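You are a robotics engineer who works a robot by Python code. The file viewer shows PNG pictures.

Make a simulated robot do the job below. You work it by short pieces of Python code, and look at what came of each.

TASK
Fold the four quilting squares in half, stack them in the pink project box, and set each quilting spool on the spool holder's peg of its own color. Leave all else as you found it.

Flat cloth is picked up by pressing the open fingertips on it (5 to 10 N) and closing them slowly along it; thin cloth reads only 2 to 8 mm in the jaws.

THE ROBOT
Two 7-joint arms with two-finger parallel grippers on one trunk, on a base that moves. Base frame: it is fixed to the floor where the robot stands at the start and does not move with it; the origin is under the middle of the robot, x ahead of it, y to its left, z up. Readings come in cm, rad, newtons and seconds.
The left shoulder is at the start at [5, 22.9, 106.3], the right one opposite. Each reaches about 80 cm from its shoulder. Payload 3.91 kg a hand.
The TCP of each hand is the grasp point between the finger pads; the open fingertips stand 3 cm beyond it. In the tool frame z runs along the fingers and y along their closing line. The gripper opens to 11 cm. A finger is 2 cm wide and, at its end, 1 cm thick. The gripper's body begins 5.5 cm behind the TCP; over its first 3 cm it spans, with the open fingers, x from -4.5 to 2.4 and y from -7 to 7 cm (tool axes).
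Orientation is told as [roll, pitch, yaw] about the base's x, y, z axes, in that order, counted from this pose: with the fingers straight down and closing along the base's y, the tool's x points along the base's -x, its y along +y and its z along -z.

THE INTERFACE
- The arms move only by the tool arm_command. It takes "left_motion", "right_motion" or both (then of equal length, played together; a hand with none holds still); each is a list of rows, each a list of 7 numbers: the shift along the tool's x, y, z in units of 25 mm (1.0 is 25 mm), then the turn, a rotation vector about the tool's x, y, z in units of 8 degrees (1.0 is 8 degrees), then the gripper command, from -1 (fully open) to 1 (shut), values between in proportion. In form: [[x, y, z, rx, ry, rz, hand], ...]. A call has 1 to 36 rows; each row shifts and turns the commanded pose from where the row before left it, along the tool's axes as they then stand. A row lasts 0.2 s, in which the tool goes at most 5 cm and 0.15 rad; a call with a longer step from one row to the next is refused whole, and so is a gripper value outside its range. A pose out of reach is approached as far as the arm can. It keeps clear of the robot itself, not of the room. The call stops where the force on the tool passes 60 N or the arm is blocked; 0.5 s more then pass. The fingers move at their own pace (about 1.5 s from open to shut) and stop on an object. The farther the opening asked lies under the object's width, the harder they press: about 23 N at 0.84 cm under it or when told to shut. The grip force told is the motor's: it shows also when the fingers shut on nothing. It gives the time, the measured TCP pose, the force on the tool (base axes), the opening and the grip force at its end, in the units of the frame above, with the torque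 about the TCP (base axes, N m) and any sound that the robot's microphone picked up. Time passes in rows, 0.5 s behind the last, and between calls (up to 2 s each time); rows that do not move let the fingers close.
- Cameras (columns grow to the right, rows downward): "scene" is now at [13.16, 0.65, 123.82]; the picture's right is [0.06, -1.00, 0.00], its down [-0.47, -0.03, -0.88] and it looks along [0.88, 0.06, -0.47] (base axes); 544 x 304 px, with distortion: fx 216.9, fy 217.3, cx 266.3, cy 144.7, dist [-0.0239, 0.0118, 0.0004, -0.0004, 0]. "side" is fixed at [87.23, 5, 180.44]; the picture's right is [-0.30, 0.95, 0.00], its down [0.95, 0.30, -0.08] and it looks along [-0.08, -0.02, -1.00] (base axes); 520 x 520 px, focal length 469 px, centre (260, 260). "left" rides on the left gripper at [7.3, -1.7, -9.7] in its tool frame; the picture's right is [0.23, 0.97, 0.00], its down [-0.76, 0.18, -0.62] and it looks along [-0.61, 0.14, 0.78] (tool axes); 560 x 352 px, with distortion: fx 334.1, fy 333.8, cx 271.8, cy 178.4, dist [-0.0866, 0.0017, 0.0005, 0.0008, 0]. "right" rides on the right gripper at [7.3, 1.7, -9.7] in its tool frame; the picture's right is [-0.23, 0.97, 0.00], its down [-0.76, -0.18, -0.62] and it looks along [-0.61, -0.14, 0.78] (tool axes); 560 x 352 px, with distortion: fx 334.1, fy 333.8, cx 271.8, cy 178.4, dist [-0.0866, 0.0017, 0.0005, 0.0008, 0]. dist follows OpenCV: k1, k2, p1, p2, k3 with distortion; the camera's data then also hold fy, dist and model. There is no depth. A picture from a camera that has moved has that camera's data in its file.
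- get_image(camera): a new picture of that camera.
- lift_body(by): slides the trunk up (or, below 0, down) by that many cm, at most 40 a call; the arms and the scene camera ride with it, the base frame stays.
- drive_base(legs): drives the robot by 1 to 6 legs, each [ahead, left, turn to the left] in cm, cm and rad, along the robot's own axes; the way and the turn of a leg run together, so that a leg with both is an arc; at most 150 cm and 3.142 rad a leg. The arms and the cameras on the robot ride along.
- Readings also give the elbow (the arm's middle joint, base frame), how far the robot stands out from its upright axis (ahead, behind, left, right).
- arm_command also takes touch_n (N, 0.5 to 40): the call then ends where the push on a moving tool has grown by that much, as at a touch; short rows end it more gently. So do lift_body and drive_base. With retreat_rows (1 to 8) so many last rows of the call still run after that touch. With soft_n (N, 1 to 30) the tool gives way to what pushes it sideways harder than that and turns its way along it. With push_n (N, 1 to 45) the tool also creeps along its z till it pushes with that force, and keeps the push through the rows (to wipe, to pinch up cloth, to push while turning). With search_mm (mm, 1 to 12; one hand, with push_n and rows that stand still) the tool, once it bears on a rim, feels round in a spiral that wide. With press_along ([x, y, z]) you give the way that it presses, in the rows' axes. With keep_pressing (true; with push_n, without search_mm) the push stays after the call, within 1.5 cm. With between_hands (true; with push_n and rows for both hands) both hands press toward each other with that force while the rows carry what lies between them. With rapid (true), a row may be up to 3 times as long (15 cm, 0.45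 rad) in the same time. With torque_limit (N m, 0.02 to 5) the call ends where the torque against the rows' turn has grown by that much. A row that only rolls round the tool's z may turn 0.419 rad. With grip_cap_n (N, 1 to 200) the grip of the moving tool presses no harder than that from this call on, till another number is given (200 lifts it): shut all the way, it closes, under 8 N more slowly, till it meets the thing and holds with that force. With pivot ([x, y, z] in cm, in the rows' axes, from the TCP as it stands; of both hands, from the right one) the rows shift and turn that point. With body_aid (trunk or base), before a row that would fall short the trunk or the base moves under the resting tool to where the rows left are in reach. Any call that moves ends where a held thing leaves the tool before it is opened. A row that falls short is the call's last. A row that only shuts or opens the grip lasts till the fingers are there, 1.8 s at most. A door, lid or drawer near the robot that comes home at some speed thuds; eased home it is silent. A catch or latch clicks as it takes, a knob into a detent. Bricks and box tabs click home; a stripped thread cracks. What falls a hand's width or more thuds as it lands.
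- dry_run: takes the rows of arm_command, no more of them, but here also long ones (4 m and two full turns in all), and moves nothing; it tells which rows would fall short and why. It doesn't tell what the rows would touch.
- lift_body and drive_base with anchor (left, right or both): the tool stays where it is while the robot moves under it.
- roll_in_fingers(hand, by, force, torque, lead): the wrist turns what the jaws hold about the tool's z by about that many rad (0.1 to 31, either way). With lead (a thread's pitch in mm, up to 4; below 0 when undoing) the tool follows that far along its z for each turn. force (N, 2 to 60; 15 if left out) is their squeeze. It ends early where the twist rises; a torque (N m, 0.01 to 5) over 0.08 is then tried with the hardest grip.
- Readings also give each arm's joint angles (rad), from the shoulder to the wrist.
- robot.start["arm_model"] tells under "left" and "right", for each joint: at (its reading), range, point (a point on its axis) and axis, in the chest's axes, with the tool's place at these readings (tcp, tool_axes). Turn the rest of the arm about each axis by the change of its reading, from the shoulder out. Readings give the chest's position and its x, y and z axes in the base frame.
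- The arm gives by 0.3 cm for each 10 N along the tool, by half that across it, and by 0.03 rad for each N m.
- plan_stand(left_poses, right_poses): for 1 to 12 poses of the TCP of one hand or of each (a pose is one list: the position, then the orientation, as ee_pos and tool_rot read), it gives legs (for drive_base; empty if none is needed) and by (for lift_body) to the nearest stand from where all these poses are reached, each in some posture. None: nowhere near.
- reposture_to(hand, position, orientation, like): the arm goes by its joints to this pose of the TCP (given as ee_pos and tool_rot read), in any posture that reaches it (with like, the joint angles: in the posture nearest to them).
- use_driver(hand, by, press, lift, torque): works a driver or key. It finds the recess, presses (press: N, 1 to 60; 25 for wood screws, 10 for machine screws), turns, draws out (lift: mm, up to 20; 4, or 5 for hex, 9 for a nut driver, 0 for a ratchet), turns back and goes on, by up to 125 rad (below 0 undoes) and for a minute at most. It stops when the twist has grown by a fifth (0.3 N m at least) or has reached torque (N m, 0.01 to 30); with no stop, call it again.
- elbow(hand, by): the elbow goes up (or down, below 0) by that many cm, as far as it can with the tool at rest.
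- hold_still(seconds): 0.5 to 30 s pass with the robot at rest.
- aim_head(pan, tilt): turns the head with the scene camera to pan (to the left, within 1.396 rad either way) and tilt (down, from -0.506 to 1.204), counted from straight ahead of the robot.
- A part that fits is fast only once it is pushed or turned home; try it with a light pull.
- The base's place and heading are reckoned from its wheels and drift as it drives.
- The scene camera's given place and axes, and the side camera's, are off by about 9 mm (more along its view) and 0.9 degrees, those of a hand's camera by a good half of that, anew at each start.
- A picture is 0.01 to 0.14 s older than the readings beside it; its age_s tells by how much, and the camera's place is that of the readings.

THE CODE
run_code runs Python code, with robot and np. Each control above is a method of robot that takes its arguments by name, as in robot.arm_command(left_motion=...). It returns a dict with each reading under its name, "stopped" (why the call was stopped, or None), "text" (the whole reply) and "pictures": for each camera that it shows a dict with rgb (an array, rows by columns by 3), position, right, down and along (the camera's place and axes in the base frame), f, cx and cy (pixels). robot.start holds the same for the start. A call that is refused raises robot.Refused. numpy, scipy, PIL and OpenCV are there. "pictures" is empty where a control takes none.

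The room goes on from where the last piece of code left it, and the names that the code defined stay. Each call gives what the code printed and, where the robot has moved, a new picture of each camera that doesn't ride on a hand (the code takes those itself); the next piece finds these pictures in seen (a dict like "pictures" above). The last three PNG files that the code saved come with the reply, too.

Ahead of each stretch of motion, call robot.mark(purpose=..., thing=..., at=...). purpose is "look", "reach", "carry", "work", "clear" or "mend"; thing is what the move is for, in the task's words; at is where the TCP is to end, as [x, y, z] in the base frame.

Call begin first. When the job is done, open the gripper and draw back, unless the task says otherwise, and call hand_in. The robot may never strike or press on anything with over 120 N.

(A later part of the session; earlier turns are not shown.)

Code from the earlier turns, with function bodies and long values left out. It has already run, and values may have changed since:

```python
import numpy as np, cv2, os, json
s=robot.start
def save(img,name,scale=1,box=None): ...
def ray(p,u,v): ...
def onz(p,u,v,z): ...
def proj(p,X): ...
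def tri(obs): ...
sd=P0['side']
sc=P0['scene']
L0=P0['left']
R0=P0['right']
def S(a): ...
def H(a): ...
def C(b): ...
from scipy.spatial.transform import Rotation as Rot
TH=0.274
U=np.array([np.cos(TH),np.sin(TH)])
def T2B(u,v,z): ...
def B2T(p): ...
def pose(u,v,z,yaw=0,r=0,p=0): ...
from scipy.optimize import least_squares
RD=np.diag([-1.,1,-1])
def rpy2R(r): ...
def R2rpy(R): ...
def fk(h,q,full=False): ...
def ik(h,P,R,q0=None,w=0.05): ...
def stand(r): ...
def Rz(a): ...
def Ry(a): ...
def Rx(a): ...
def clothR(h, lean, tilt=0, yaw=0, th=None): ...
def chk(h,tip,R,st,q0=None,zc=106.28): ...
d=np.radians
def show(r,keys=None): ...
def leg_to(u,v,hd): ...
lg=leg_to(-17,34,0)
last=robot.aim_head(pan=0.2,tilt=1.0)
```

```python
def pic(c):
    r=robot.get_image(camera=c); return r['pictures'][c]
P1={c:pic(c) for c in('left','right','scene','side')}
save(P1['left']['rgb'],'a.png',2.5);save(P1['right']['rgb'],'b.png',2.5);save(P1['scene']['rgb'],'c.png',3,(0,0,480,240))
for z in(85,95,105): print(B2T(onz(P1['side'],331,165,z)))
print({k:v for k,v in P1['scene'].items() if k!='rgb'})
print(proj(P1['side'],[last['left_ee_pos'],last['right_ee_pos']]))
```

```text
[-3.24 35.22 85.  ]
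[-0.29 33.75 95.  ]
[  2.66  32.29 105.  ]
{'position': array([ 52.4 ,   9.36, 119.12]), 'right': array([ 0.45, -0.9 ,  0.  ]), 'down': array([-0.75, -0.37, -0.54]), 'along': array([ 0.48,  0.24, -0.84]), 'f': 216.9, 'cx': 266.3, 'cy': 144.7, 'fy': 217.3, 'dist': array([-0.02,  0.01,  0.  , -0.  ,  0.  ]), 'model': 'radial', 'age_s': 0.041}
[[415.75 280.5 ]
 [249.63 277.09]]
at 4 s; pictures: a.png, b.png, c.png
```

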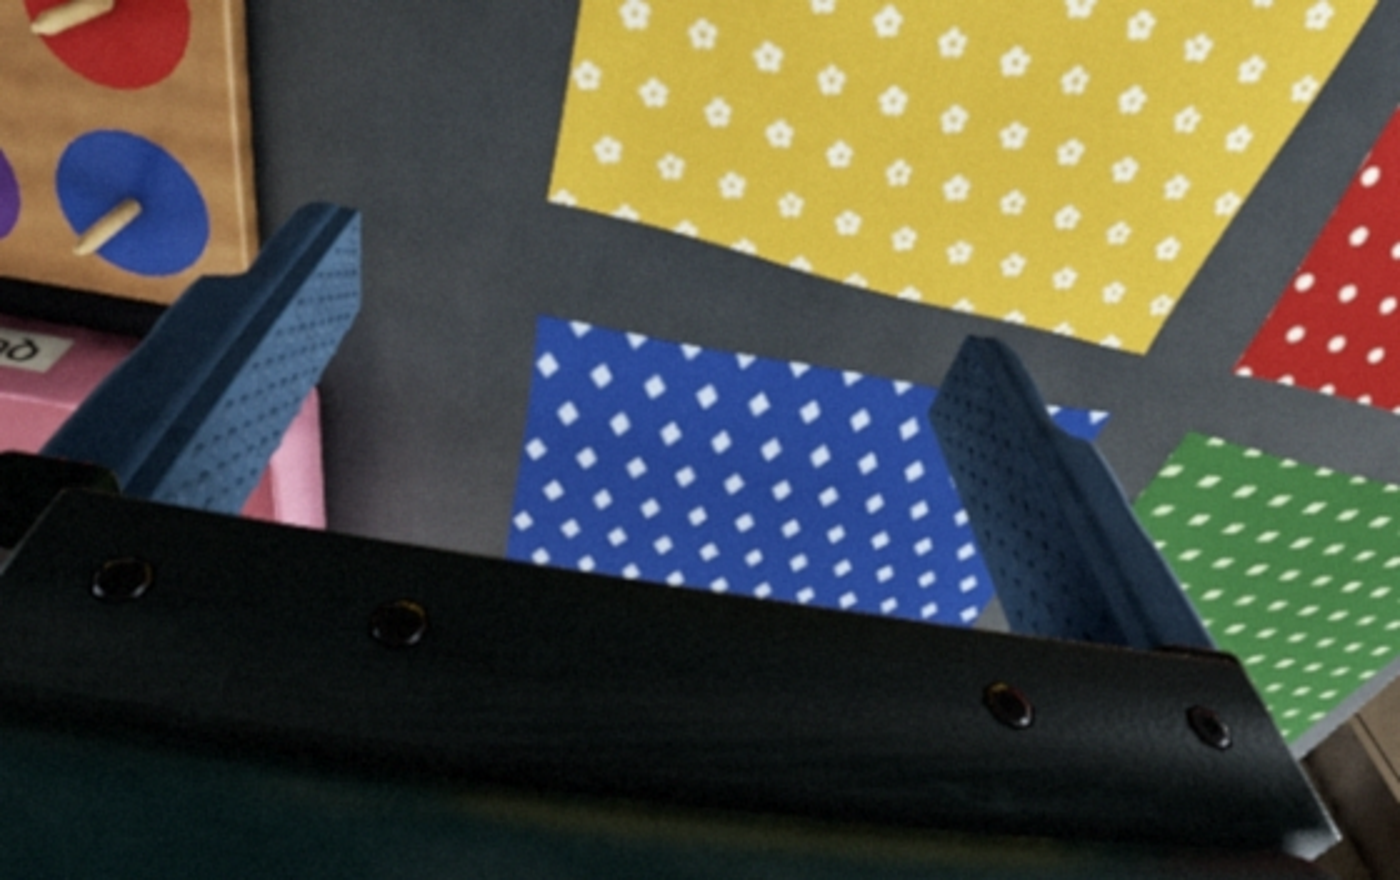

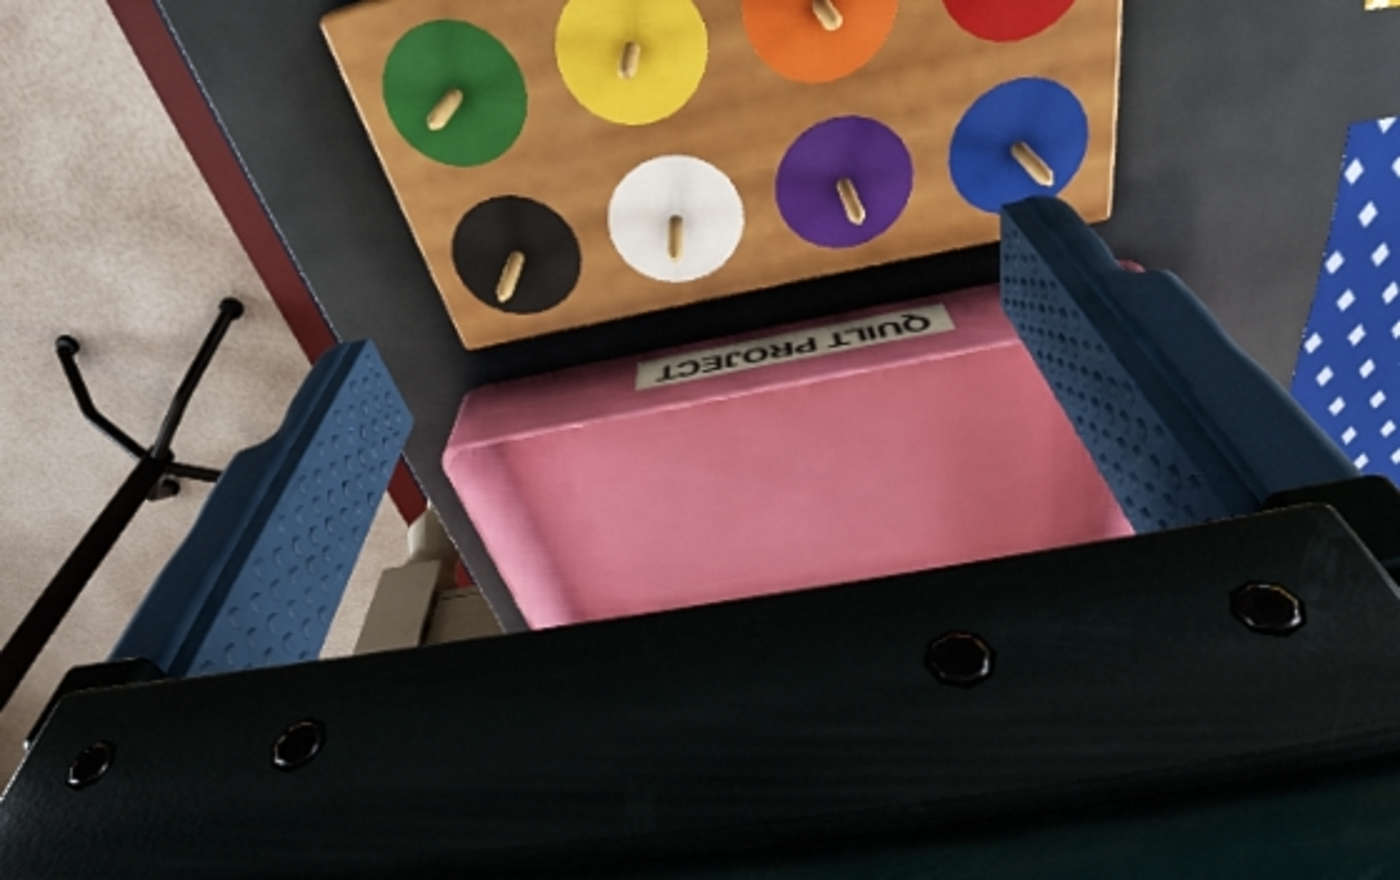

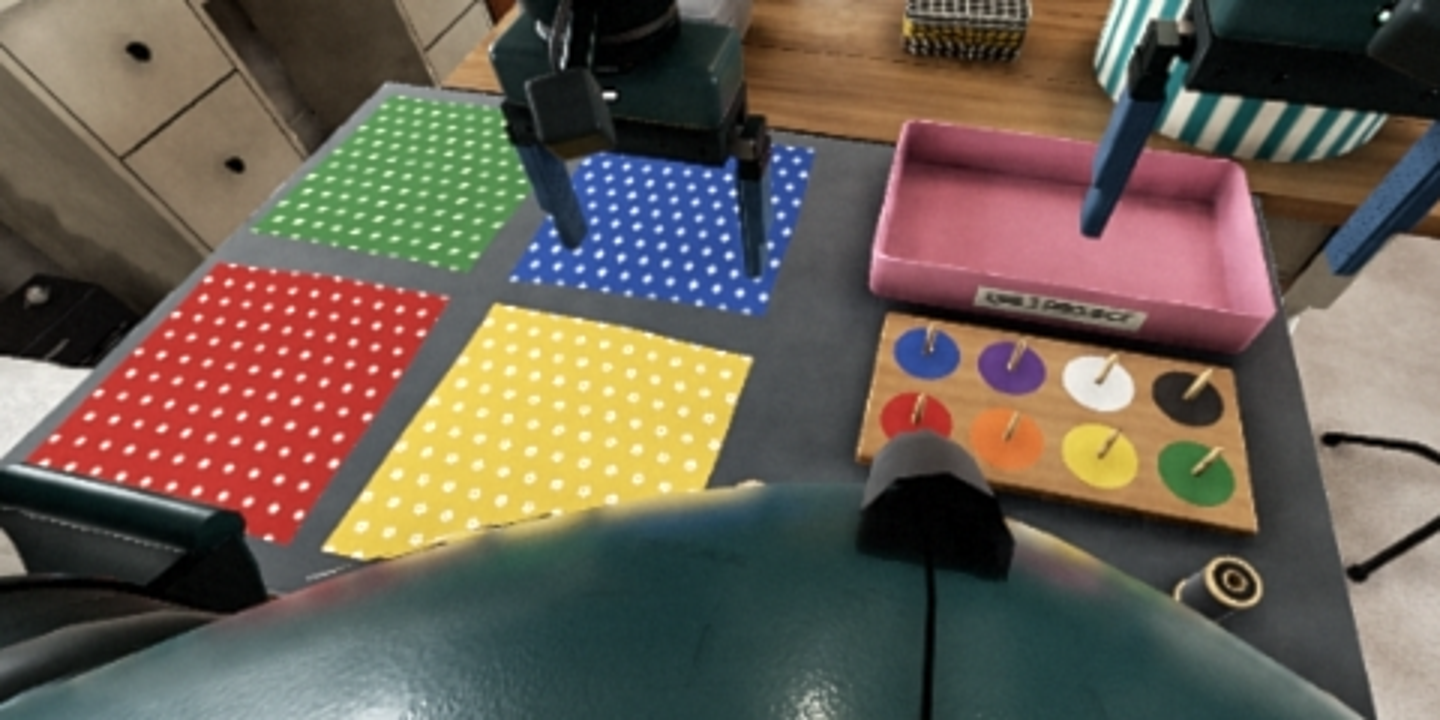

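```python
def C3(b): return (b[0]/3-.333,b[1]/3-.333)
OBS=[]  # (name, camkey, pic, stand, u, v)
def add(n,ck,p,st,uv): OBS.append((n,ck,p,st,float(uv[0]),float(uv[1])))
for n,a in dict(y_nr=(675,99),y_nl=(1003,122),y_fl=(993,453),y_fr=(657,430),b_nr=(661,495),b_nl=(998,495),b_fl=(1012,848),b_fr=(664,848),r_nr=(1038,121),r_fr=(1052,455),g_nr=(1053,498),g_fr=(1050,850),t_nr=(58,52)).items(): add(n,'side',sd,0,S(a))
for n,a in dict(y_nr=(800,527),y_nl=(439,558),r_nr=(393,566),b_fr=(838,212),b_nr=(834,316),t_nr=(1393,472),r_fr=(514,364),r_fl=(216,394),g_nl=(250,367)).items(): add(n,'scene',sc,0,C(a))
for n,a in dict(y_nr=(735,518),y_nl=(1236,514),r_nr=(1285,509)).items(): add(n,'left',L0,0,H(a))
add('t_nr','right',R0,0,H((648,568)))
for n,a in dict(y_fr=(548,201),y_fl=(1145,354),b_nr=(538,316),b_nl=(1110,412),r_fr=(1234,374),g_nr=(1189,432)).items(): add(n,'left',P1['left'],1,H(a))
for n,a in dict(b_nr=(1350,124),y_fr=(1365,10)).items(): add(n,'right',P1['right'],1,H(a))
for n,a in dict(y_fr=(753,357),y_fl=(495,302),y_nl=(321,550),b_nr=(764,317),b_nl=(509,279),b_fr=(816,148),r_nr=(290,545),r_fr=(449,297),r_fl=(217,263),g_nr=(467,272),g_nl=(250,231),g_fl=(389,97),r_nl=(27,460)).items(): add(n,'scene',P1['scene'],1,C3(a))
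for n,a in dict(green=(179,355),yellow=(274,358),orange=(369,360),red=(465,363),black=(176,451),white=(271,454),purple=(367,457),blue=(463,459)).items(): add('d_'+n,'side',sd,0,S(a))
for n,a in dict(green=(456,94),yellow=(632,46),black=(517,255),white=(677,219),purple=(844,182),blue=(1018,147)).items(): add('d_'+n,'right',P1['right'],1,H(a))
add('d_blue','left',P1['left'],1,H((133,205)))
for n,a in dict(green=(1196,472),yellow=(1100,455),orange=(1008,438),black=(1188,398),white=(1098,382),purple=(1012,367),blue=(927,353)).items(): add('d_'+n,'scene',P1['scene'],1,C3(a))
CK=['side','scene','left','right']
def corr(p,e,st=None):
    M=np.array([p['right'],p['down'],p['along']]).T
    q=dict(p);pos=np.array(p['position'])+M@e[:3];M=M@Rot.from_rotvec(e[3:]).as_matrix()
    if st is not None:
        c=np.array([50.,10,0]);A=Rz(st[2]);pos=A@(pos-c)+c+np.array([st[0],st[1],0]);M=A@M
    q.update(position=pos,right=M[:,0],down=M[:,1],along=M[:,2]);return q
def bundle():
    names=sorted({o[0] for o in OBS});ns=max(o[3] for o in OBS)
    x0=np.zeros(24+3*ns+2+2*len(names));b=24+3*ns;x0[b]=76;x0[b+1]=77.5
    for i,n in enumerate(names):
        o=[o for o in OBS if o[0]==n][0];x0[b+2+2*i:b+4+2*i]=onz(o[2],o[4],o[5],76)[:2]
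    def f(x):
        r=[]
        for n,ck,p,st,u,v in OBS:
            i=names.index(n);k=CK.index(ck)
            X=np.r_[x[b+2+2*i:b+4+2*i],x[b+1] if n.startswith('d_') else x[b]]
            q=corr(p,x[6*k:6*k+6],x[24+3*(st-1):24+3*st] if st>0 else None)
            r+=list((proj(q,X)[0]-[u,v])/(0.5 if ck in('side','scene') else 0.9))
        for k in range(4):
            m=1 if k<2 else .55
            r+=list(x[6*k:6*k+6]/(m*np.array([.5,.5,.9,.009,.009,.009])))
        r+=list(x[24:b]/np.tile([2,2,.03],ns))
        return np.array(r)
    o=least_squares(f,x0);x=o.x
    return dict(E={c:x[6*k:6*k+6] for k,c in enumerate(CK)},ST=x[24:b].reshape(-1,3),zt=x[b],zd=x[b+1],P={n:np.r_[x[b+2+2*i:b+4+2*i],x[b+1] if n.startswith('d_') else x[b]] for i,n in enumerate(names)},res=o.fun)
B=bundle()
np.set_printoptions(precision=3)
print(B['E'],B['ST'],B['zt'],B['zd'],np.sqrt(np.mean(B['res']**2)),np.abs(B['res']).max())
def W2O(X,st):
    c=np.array([50.,10,0]);return Rz(-st[2])@(np.array(X)-c-np.array([st[0],st[1],0]))+c
for n,X in B['P'].items(): print(n,B2T(X)[:2],B2T(W2O(X,B['ST'][0]))[:2])
```

```text
{'side': array([ 0.009, -0.271, -0.496,  0.009,  0.007,  0.003]), 'scene': array([ 0.139,  0.393, -1.061, -0.012, -0.016, -0.02 ]), 'left': array([ 0.12 ,  0.232, -0.442, -0.004, -0.001,  0.01 ]), 'right': array([-0.114,  0.298,  0.094, -0.005, -0.001, -0.003])} [[0.491 0.25  0.002]] 75.6279675739429 76.93770976280817 0.5384500623952829 2.1790661419763584
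b_fl [55.742 72.215] [55.264 71.994]
b_fr [56.305 46.929] [55.783 46.707]
b_nl [30.398 71.562] [29.918 71.385]
b_nr [30.972 46.561] [30.449 46.383]
d_black [28.539 10.641] [27.953 10.468]
d_blue [28.654 31.752] [28.105 31.578]
d_green [21.547 10.667] [20.961 10.505]
d_orange [21.556 24.698] [20.995 24.537]
d_purple [28.629 24.696] [28.068 24.522]
d_red [21.593 31.789] [21.045 31.628]
d_white [28.601 17.691] [28.028 17.517]
d_yellow [21.547 17.7  ] [20.973 17.539]
g_fl [55.786 99.546] [55.355 99.324]
g_fr [55.821 74.981] [55.347 74.759]
g_nl [ 31.179 100.403] [ 30.75  100.224]
g_nr [30.508 75.795] [30.037 75.618]
r_fl [ 26.591 100.577] [ 26.163 100.407]
r_fr [27.236 75.89 ] [26.765 75.719]
r_nl [  4.036 100.101] [ 3.606 99.97 ]
r_nr [ 2.078 75.294] [ 1.606 75.166]
t_nr [-1.324  0.593] [-1.927  0.471]
y_fl [27.302 71.374] [26.823 71.202]
y_fr [26.192 46.334] [25.668 46.165]
y_nl [ 2.24  72.643] [ 1.763 72.515]
y_nr [ 1.094 47.604] [ 0.574 47.478]
at 4 s; pictures: none, as the robot has not moved
```

```python
from scipy.interpolate import PchipInterpolator
ZT=75.63
def cur(h): return np.array(last[h+'_ee_pos'],float),rpy2R(last[h+'_tool_rot'])
GW={'left':11.,'right':11.}
def g(w): return float(np.clip(1-2*w/11,-1,1))
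def ease(n,kind='io'):
    t=np.arange(1,n+1)/n
    if kind=='lin': return t
    a=0.25
    vel=np.ones(400);x=(np.arange(400)+.5)/400
    if 'i' in kind: vel*=np.clip(x/a,0.05,1)
    if 'o' in kind: vel*=np.clip((1-x)/a,0.05,1)
    c=np.r_[0,np.cumsum(vel)];c/=c[-1]
    return np.interp(t,np.linspace(0,1,401),c)
def sample(h,keys,n,kind='io',start=None):
    # keys: (t,P,R,w); t rising to 1
    P,R=start or cur(h)
    ks=[(0,P,R,GW[h])]+list(keys)
    ts=[k[0] for k in ks]
    fp=PchipInterpolator(ts,np.array([k[1] for k in ks]))
    Rl=ks[-1][2]
    fr=PchipInterpolator(ts,np.array([Rot.from_matrix(k[2]@R.T).as_rotvec() for k in ks]))
    ws=[k[3] for k in ks]
    return [(P,R,GW[h])]+[(fp(t),Rot.from_rotvec(fr(t)).as_matrix()@R,float(np.interp(t,ts,ws))) for t in ease(n,kind)]
def torows(ps):
    rows=[]
    for (P,R,_),(P2,R2,w) in zip(ps[:-1],ps[1:]):
        rows.append([float(x) for x in np.r_[R.T@(P2-P)/2.5,Rot.from_matrix(R.T@R2).as_rotvec()/np.radians(8),g(w)]])
    return rows
def plan(K,kind='io',vmax=4.0,wmax=0.135,nmin=2):
    for n in range(nmin,80):
        out={h:sample(h,k,n,kind) for h,k in K.items()};rw={h:torows(p) for h,p in out.items()}
        if all(np.linalg.norm(np.array(r)[:,:3],axis=1).max()*2.5<=vmax and np.linalg.norm(np.array(r)[:,3:6],axis=1).max()*np.radians(8)<=wmax for r in rw.values()): return rw,out
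def dry(rw):
    r=robot.dry_run(**{h+'_motion':v for h,v in rw.items()});print(r['text']);return r
def run(rw,**kw):
    global last
    r=robot.arm_command(**{h+'_motion':v for h,v in rw.items()},**kw);last=r
    for h,v in rw.items(): GW[h]=(1-v[-1][6])*5.5
    if r['stopped']: print('STOPPED',r['stopped'])
    return r
def tip(h): P,R=cur(h);return P+3*R[:,2]
def st_(hs=('left','right')):
    for h in hs: print(h,'tip',B2T(tip(h)),'rot',last[h+'_tool_rot'],'w',last[h+'_width'],'gf',last[h+'_grip_force'],'F',last[h+'_contact_force'],'q',last[h+'_joint angles'],'el',B2T(last[h+'_elbow']))
    print('t',last['time'],'chest',B2T(last['chest position']))
def key(t,u,v,z,R,w): return (t,T2B(u,v,z)-3*R[:,2],R,w)
LEAN=d(12)
RL=clothR('left',LEAN,0,-.047);RR=clothR('right',LEAN,0,-.047)
RLm=clothR('left',LEAN,0,-.047-.0)
K={'left':[key(.8,14.3,68.7,ZT+9.5,RL,5.2),key(1,14.16,68.85,ZT+4,RL,5)],
   'right':[key(.8,13.6,49.0,ZT+11,RR,5.2),key(1,13.26,49.8,ZT+4,RR,5)]}
rw,ps=plan(K);print(len(rw['left']))
r=dry(rw)
sdc=corr(sd,B['E']['side'])
print([B2T(W2O(onz(sdc,*S(a),ZT+6.2),B['ST'][0]))[:2] for a in [(83,538),(555,551),(550,867),(68,853)]])
```

```text
30
every row is in reach
[array([33.925,  4.767]), array([34.096, 37.57 ]), array([55.333, 37.397]), array([55.084,  4.57 ])]
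at 4 s; pictures: scene, side
```

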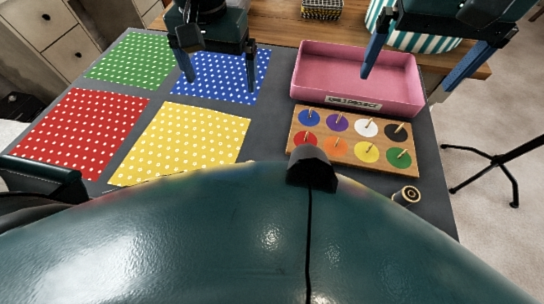

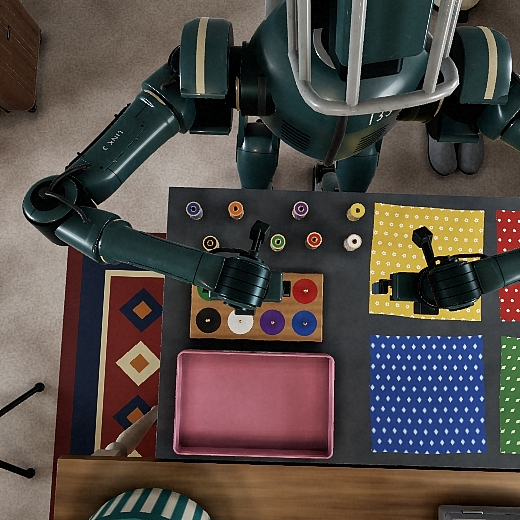

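```python
rw,ps=plan(K,wmax=.148);print(len(rw['left']))
robot.mark(purpose='reach',thing='yellow quilting square',at=list(map(float,T2B(14.16,68.85,ZT+3))))
run(rw);st_()
P2={c:pic(c) for c in('left','right')}
save(P2['left']['rgb'],'a.png',2);save(P2['right']['rgb'],'b.png',2)
```

```text
27
left tip [14.132 68.928 79.693] rot [0.002, 0.206, 1.801] w 5.08 gf 0.0 F [0.0, -0.2, 0.1] q [1.644, 1.621, -1.826, 2.157, -1.489, 1.326, -1.094] el [-11.804  87.353 105.9  ]
right tip [13.258 49.803 79.675] rot [-0.002, 0.208, -1.348] w 5.08 gf 0.0 F [0.1, 0.2, 0.4] q [1.677, -0.147, -1.819, 1.672, -1.546, 1.098, 0.283] el [ 17.124  16.575 109.11 ]
t 9.9 chest [-17.888  33.479 106.37 ]
at 10 s; pictures: scene, side, a.png, b.png
```

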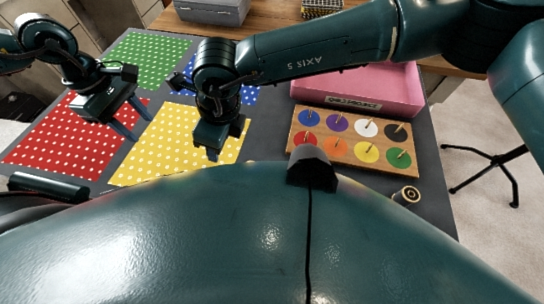

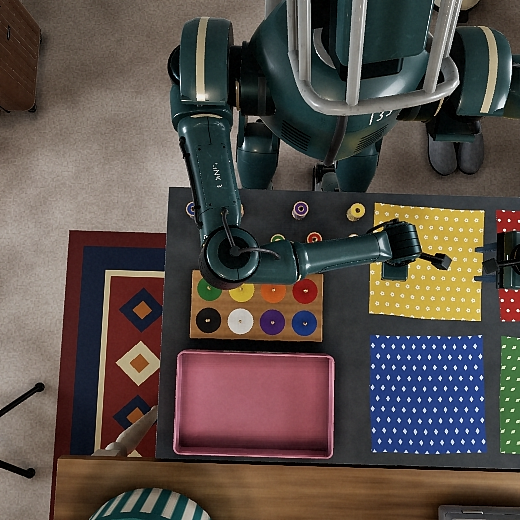

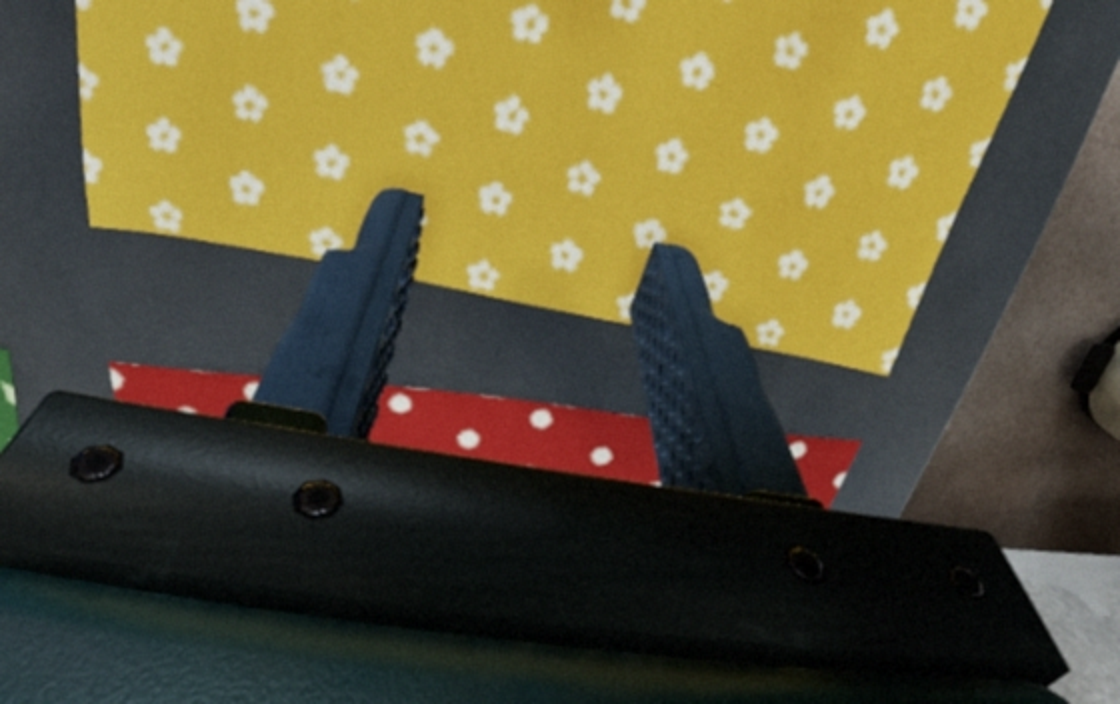

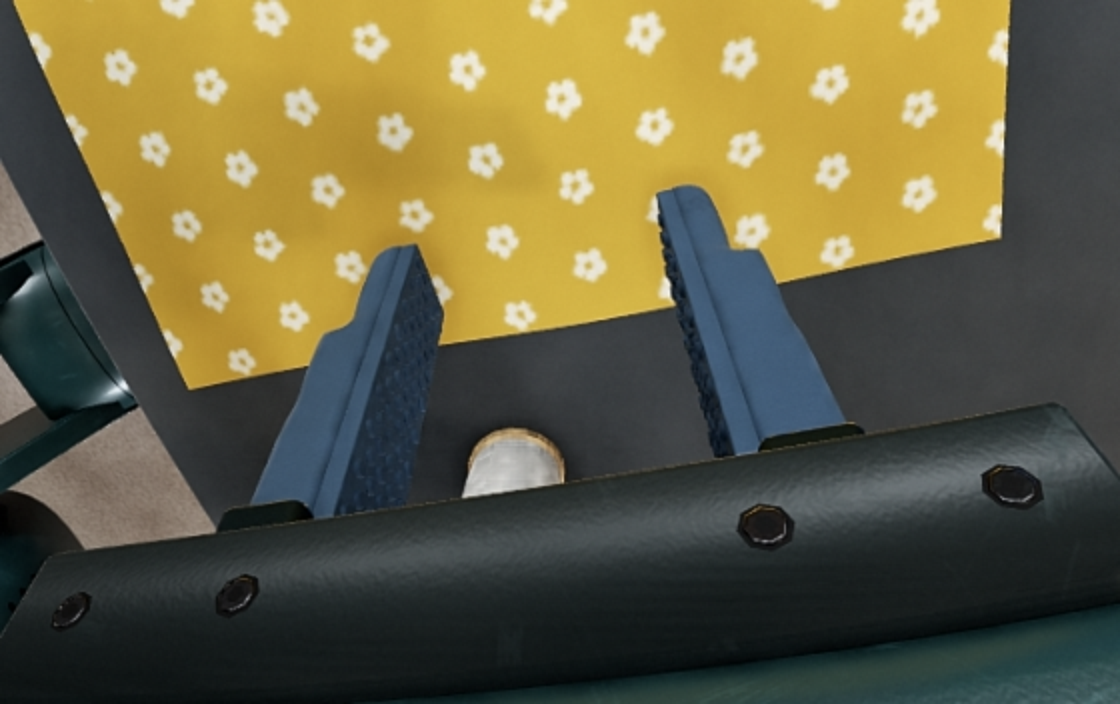

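```python
def H2(a): return (a[0]/2-.25,a[1]/2-.25)
def hc(h,p): return corr(p,B['E'][h])
for h,pts in(('left',[(90,226),(889,376)]),('right',[(1001,238),(189,389)])):
    X=[B2T(onz(hc(h,P2[h]),*H2(a),ZT+.1)) for a in pts];print(h,X,(X[0]+X[1])/2,np.linalg.norm(X[0]-X[1]))
# fingertip check
for h,pts in(('left',[(423,195),(655,243)]),('right',[(657,194),(415,245)])):
    P,R=cur(h);sg=1 if h=='left' else -1
    print(proj(hc(h,P2[h]),[P+R@np.array([1,-sg*2.54,3]),P+R@np.array([1,sg*2.54,3])])*2,pts)
```

```text
left [array([26.367, 71.18 , 75.73 ]), array([ 1.416, 72.489, 75.73 ])] [13.891 71.834 75.73 ] 24.985972781305353
right [array([25.147, 45.844, 75.73 ]), array([ 0.043, 47.043, 75.73 ])] [12.595 46.444 75.73 ] 25.13260361777654
[[426.326 191.6  ]
 [654.903 237.504]] [(423, 195), (655, 243)]
[[654.899 182.238]
 [420.175 231.367]] [(657, 194), (415, 245)]
at 10 s; pictures: none, as the robot has not moved
```

```python
K={'left':[key(1,13.75,68.8,ZT+.9,RL,5)],'right':[key(1,12.8,49.6,ZT+.9,RR,5)]}
rw,ps=plan(K,vmax=1.3);print(len(rw['left']))
run(rw)
def still(h,n,w=None): return [[0,0,0,0,0,0,g(GW[h] if w is None else w)] for _ in range(n)]
dn=[float(x) for x in RL.T@np.array([0,0,-1.])];print(dn,RR.T@np.array([0,0,-1.]))
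robot.mark(purpose='work',thing='yellow quilting square',at=list(map(float,T2B(13.75,68.8,ZT+3))))
r=run({h:still(h,6) for h in('left','right')},push_n=7,press_along=dn);print(r['text']);st_()
```

```text
4
[-0.20791169081775931, 4.6165669246924627e-17, 0.9781476007338056] [-0.208 -0.     0.978]
time: 12.7
left_ee_pos: [63.54, 48.31, 79.24]
left_tool_rot: [-0.002, 0.211, 1.791]
left_contact_force: [-0.8, 0.6, 7.5]
left_mean force: [-0.6, 0.48, 5.92]
left_ft_torque: [0.03, 0.05, 0.0]
left_width: 5.08
left_grip_force: 0.0
left_joint angles: [1.567, 1.604, -1.874, 2.14, -1.545, 1.213, -1.114]
left_elbow: [34.48, 58.82, 105.78]
right_ee_pos: [68.05, 28.39, 79.06]
right_tool_rot: [-0.004, 0.213, -1.339]
right_contact_force: [-0.1, -0.6, 6.9]
right_mean force: [0.52, -0.33, 5.49]
right_ft_torque: [-0.08, 0.06, 0.03]
right_width: 4.87
right_grip_force: 2.0
right_joint angles: [1.616, -0.157, -1.885, 1.665, -1.614, 1.042, 0.295]
right_elbow: [81.02, -1.29, 107.1]
left joints allow a turn about the tool's z of: [1.745, -4.014]
right joints allow a turn about the tool's z of: [3.316, -3.316]
trunk travel left (down, up): [-28.3, 22.0]
robot x, y, heading: [42.38, 5.22, 0.261]
stands out: [41.0, 30.0, 60.0, 30.0]
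chest position: [42.68, 5.12, 106.36]
chest axes: [[0.966, 0.2585, 0.0008], [-0.2585, 0.966, 0.0006], [-0.0007, -0.0008, 1.0]]
head pan, tilt: [0.201, 1.0]
left tip [13.795 68.729 76.307] rot [-0.002, 0.211, 1.791] w 5.08 gf 0.0 F [-0.8, 0.6, 7.5] q [1.567, 1.604, -1.874, 2.14, -1.545, 1.213, -1.114] el [-11.31   87.338 105.78 ]
right tip [12.789 49.594 76.128] rot [-0.004, 0.213, -1.339] w 4.87 gf 2.0 F [-0.1, -0.6, 6.9] q [1.616, -0.157, -1.885, 1.665, -1.614, 1.042, 0.295] el [ 17.23   16.878 107.1  ]
t 12.7 chest [-17.946  33.423 106.36 ]
at 13 s; pictures: scene, side
```

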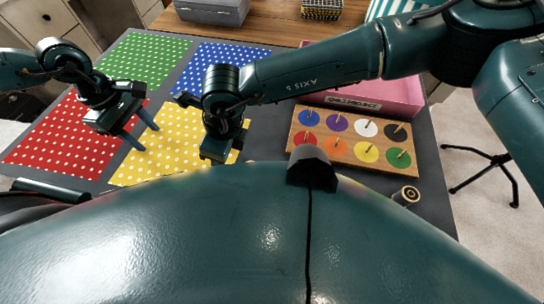

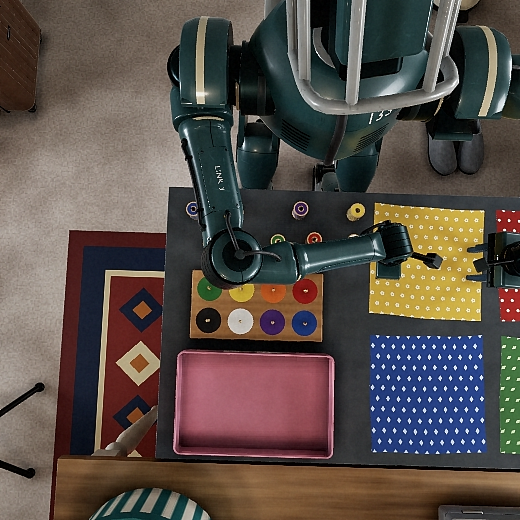

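```python
WS=[4.6,4.2,3.8,3.4,3.0,2.6,2.2,1.8,1.3,0.6,0,0,0]
cl=[[0,0,0,0,0,0,g(w)] for w in WS]
r=run({'left':cl,'right':cl},push_n=7,press_along=dn);st_()
def hands(sc_=2):
    Pq={c:pic(c) for c in('left','right')}
    save(np.hstack([Pq['left']['rgb'],Pq['right']['rgb']]),'a.png',1.5 if sc_==2 else sc_);return Pq
Pq=hands()
save(pic('scene')['rgb'],'b.png',4,(40,40,340,220))
save(pic('side')['rgb'],'c.png',5,(340,180,520,340))
```

```text
left tip [13.765 68.69  76.315] rot [0.0, 0.209, 1.789] w 0.17 gf 23.2 F [-0.6, -1.6, 7.2] q [1.562, 1.602, -1.869, 2.142, -1.546, 1.213, -1.112] el [-11.31   87.338 105.78 ]
right tip [12.803 49.624 76.14 ] rot [0.002, 0.216, -1.339] w 0.17 gf 19.7 F [-0.3, 1.8, 6.4] q [1.618, -0.155, -1.887, 1.67, -1.625, 1.038, 0.305] el [ 17.21   16.883 107.2  ]
t 17.9 chest [-17.943  33.432 106.36 ]
at 18 s; pictures: scene, side, a.png, b.png, c.png
```

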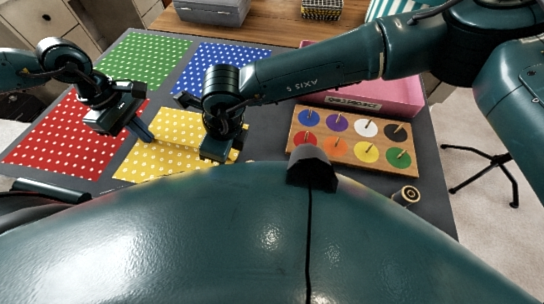

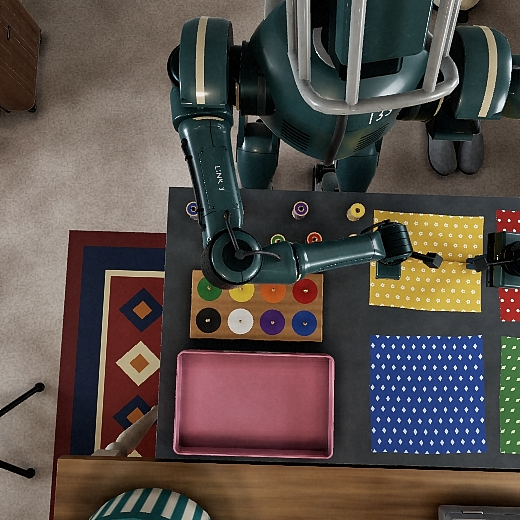

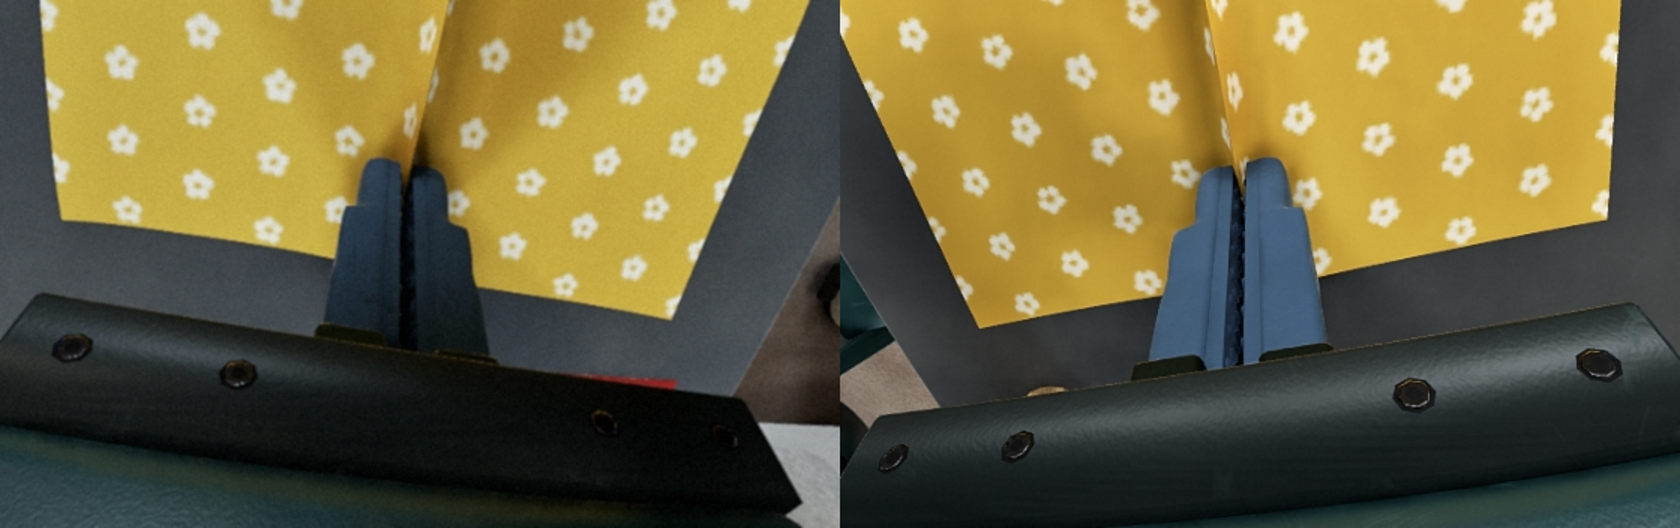

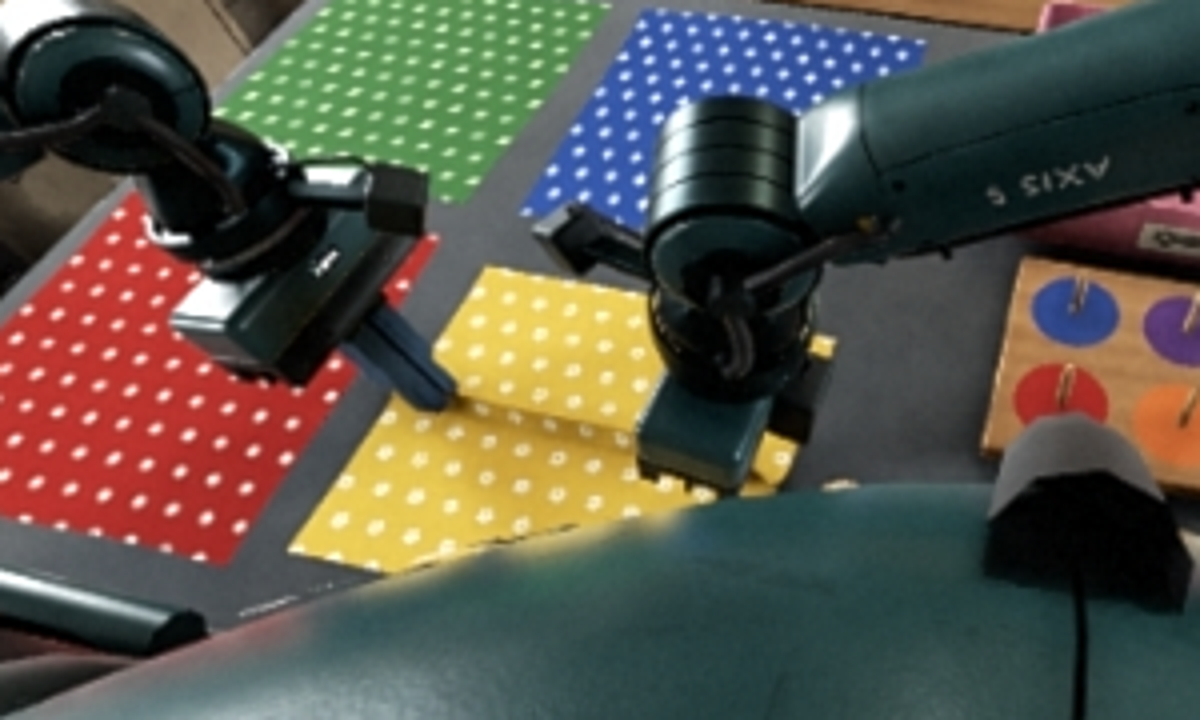

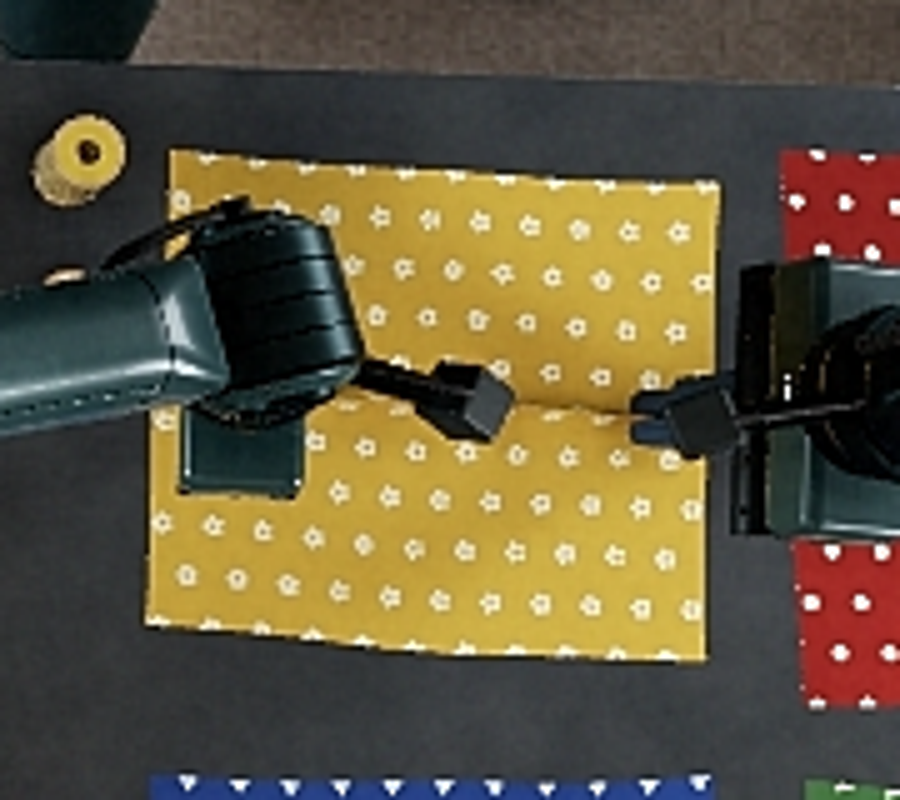

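```python
robot.mark(purpose='work',thing='yellow quilting square',at=list(map(float,T2B(13.75,68.8,ZT+20))))
K={'left':[key(1,13.77,68.7,ZT+17,RL,0)],'right':[key(1,12.8,49.6,ZT+16.85,RR,0)]}
rw,ps=plan(K,vmax=2.0);print(len(rw['left']))
run(rw);st_()
Pq=hands()
save(pic('scene')['rgb'],'b.png',4,(0,0,340,220))
save(pic('side')['rgb'],'c.png',5,(340,180,520,340))
```

```text
11
left tip [13.713 68.773 92.427] rot [0.0, 0.211, 1.799] w 0.17 gf 23.1 F [0.2, -0.8, 0.1] q [1.773, 1.614, -1.496, 2.154, -1.239, 1.698, -1.014] el [-11.572  87.402 106.61 ]
right tip [12.866 49.743 92.103] rot [0.002, 0.206, -1.342] w 0.17 gf 19.8 F [0.1, 0.6, 0.0] q [1.859, -0.106, -1.578, 1.674, -1.34, 1.306, 0.241] el [ 16.276  15.369 115.01 ]
t 20.5 chest [-17.903  33.463 106.34 ]
at 21 s; pictures: scene, side, a.png, b.png, c.png
```

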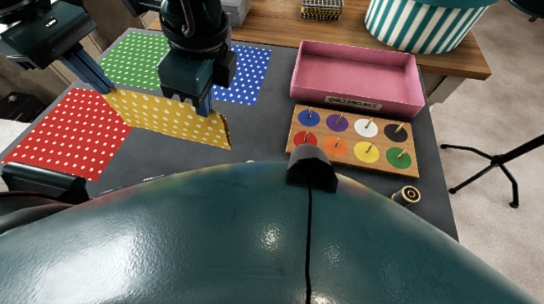

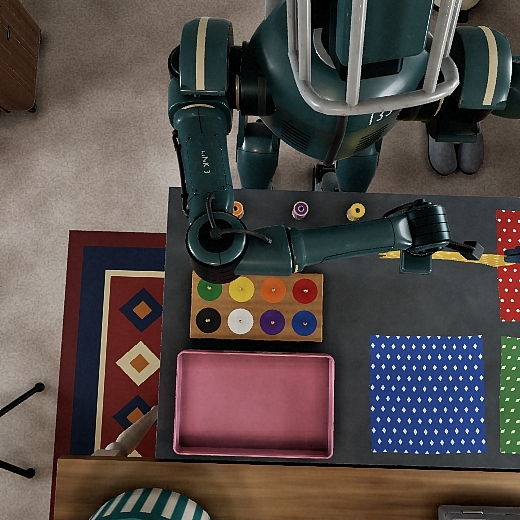

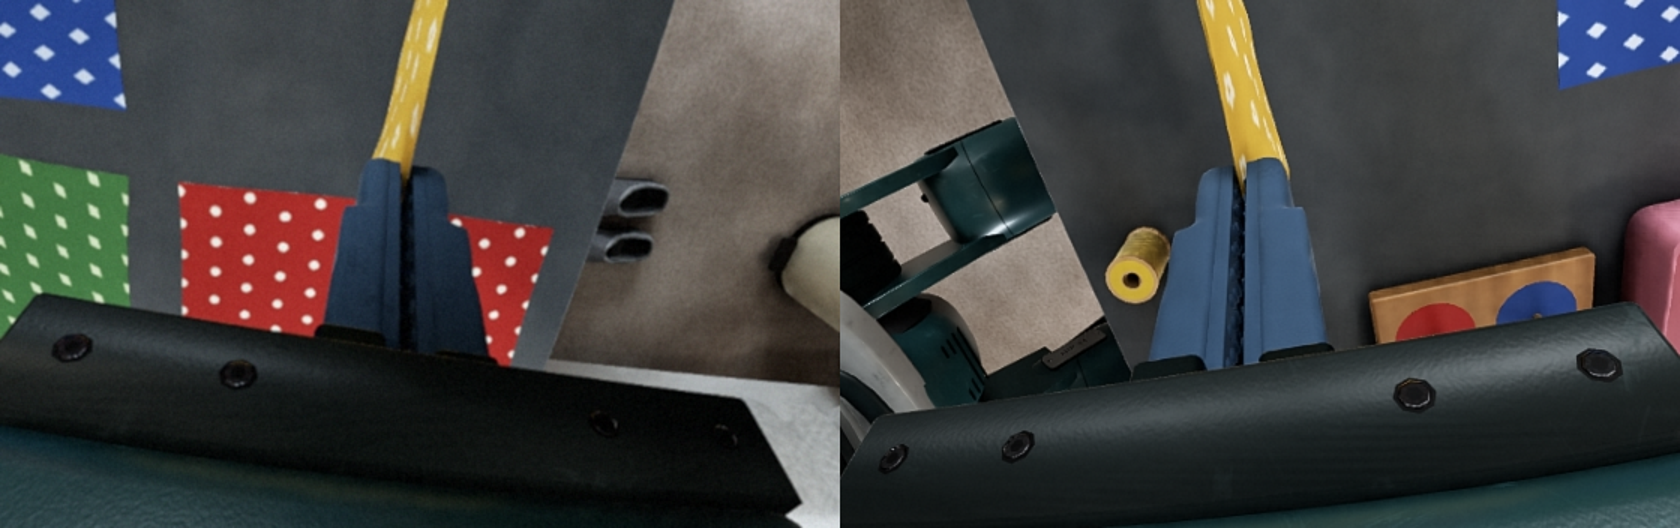

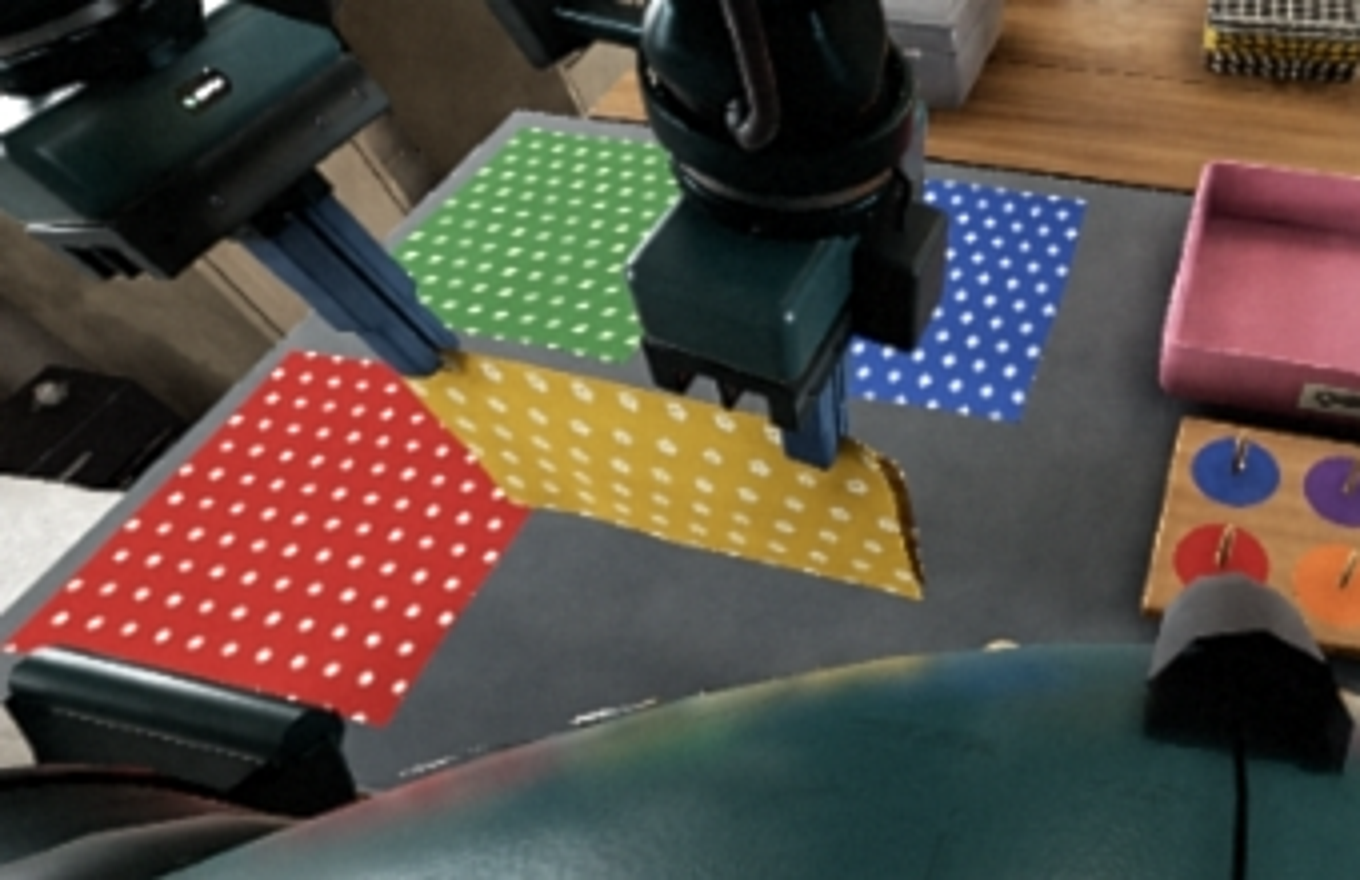

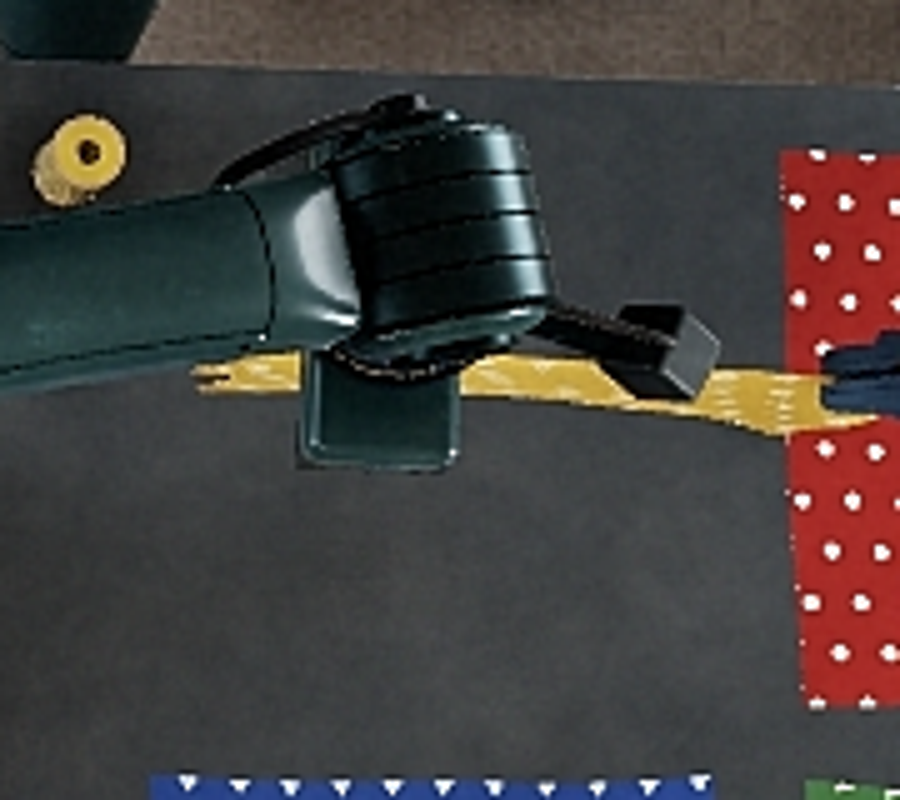

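```python
scn=corr(pic('scene'),B['E']['scene'])
def onu(p,uv,u):
    o,dd=ray(p,*uv);t=(u-B2T(o)[0])/(dd[:2]@U);return B2T(o+t*dd)
print(onu(scn,(922/4,598/4),12.5),onu(scn,(510/4,500/4),13.9),onu(scn,(890/4,455/4),12.6))
def pair(t,u,v,z,tilt,w,yaw=0,half=9.55,lean=(LEAN,LEAN),dz=0.15):
    out={}
    for h,sg,l in(('left',1,lean[0]),('right',-1,lean[1])):
        out[h]=key(t,u-sg*half*np.sin(yaw),v+sg*half*np.cos(yaw),ZT+z+(dz if h=='left' else 0),clothR(h,l,tilt,yaw),w)
    return out
def pairs(*ks): return {h:[k[h] for k in ks] for h in('left','right')}
BV=21.1
K=pairs(pair(.2,18,55,20.5,d(3),0,-.04),pair(.8,47.5,22.5,20.5,d(24),0,-.005),pair(1,51,BV,14.5,d(29),0))
rw,ps=plan(K,vmax=4.0);print(len(rw['left']));r=dry(rw)
if 'every row' in r['text']:
    robot.mark(purpose='carry',thing='yellow quilting square',at=list(map(float,T2B(39.5,BV+9.5,ZT+4.3))))
    run(rw);st_();Pq=hands()
    save(pic('scene')['rgb'],'b.png',4,(200,0,500,180))
    save(pic('side')['rgb'],'c.png',5,(160,320,360,480))
```

```text
[12.5   46.77  81.414] [13.9   71.534 81.175] [12.6   46.477 92.698]
31
every row is in reach
left tip [51.198 30.796 90.357] rot [-0.518, 0.183, 1.745] w 0.17 gf 22.8 F [-0.3, 0.0, 0.4] q [1.651, 0.051, -1.635, 0.838, -1.696, 1.079, -0.766] el [ 18.414  55.498 108.7  ]
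right tip [50.811 11.373 90.096] rot [0.511, 0.18, -1.201] w 0.17 gf 20.1 F [0.1, 0.3, 0.2] q [1.642, 0.604, -1.611, 1.121, -1.576, 1.059, -1.103] el [ 13.223  -5.804 108.1  ]
t 27.4 chest [-17.894  33.46  106.27 ]
at 27 s; pictures: scene, side, a.png, b.png, c.png
```

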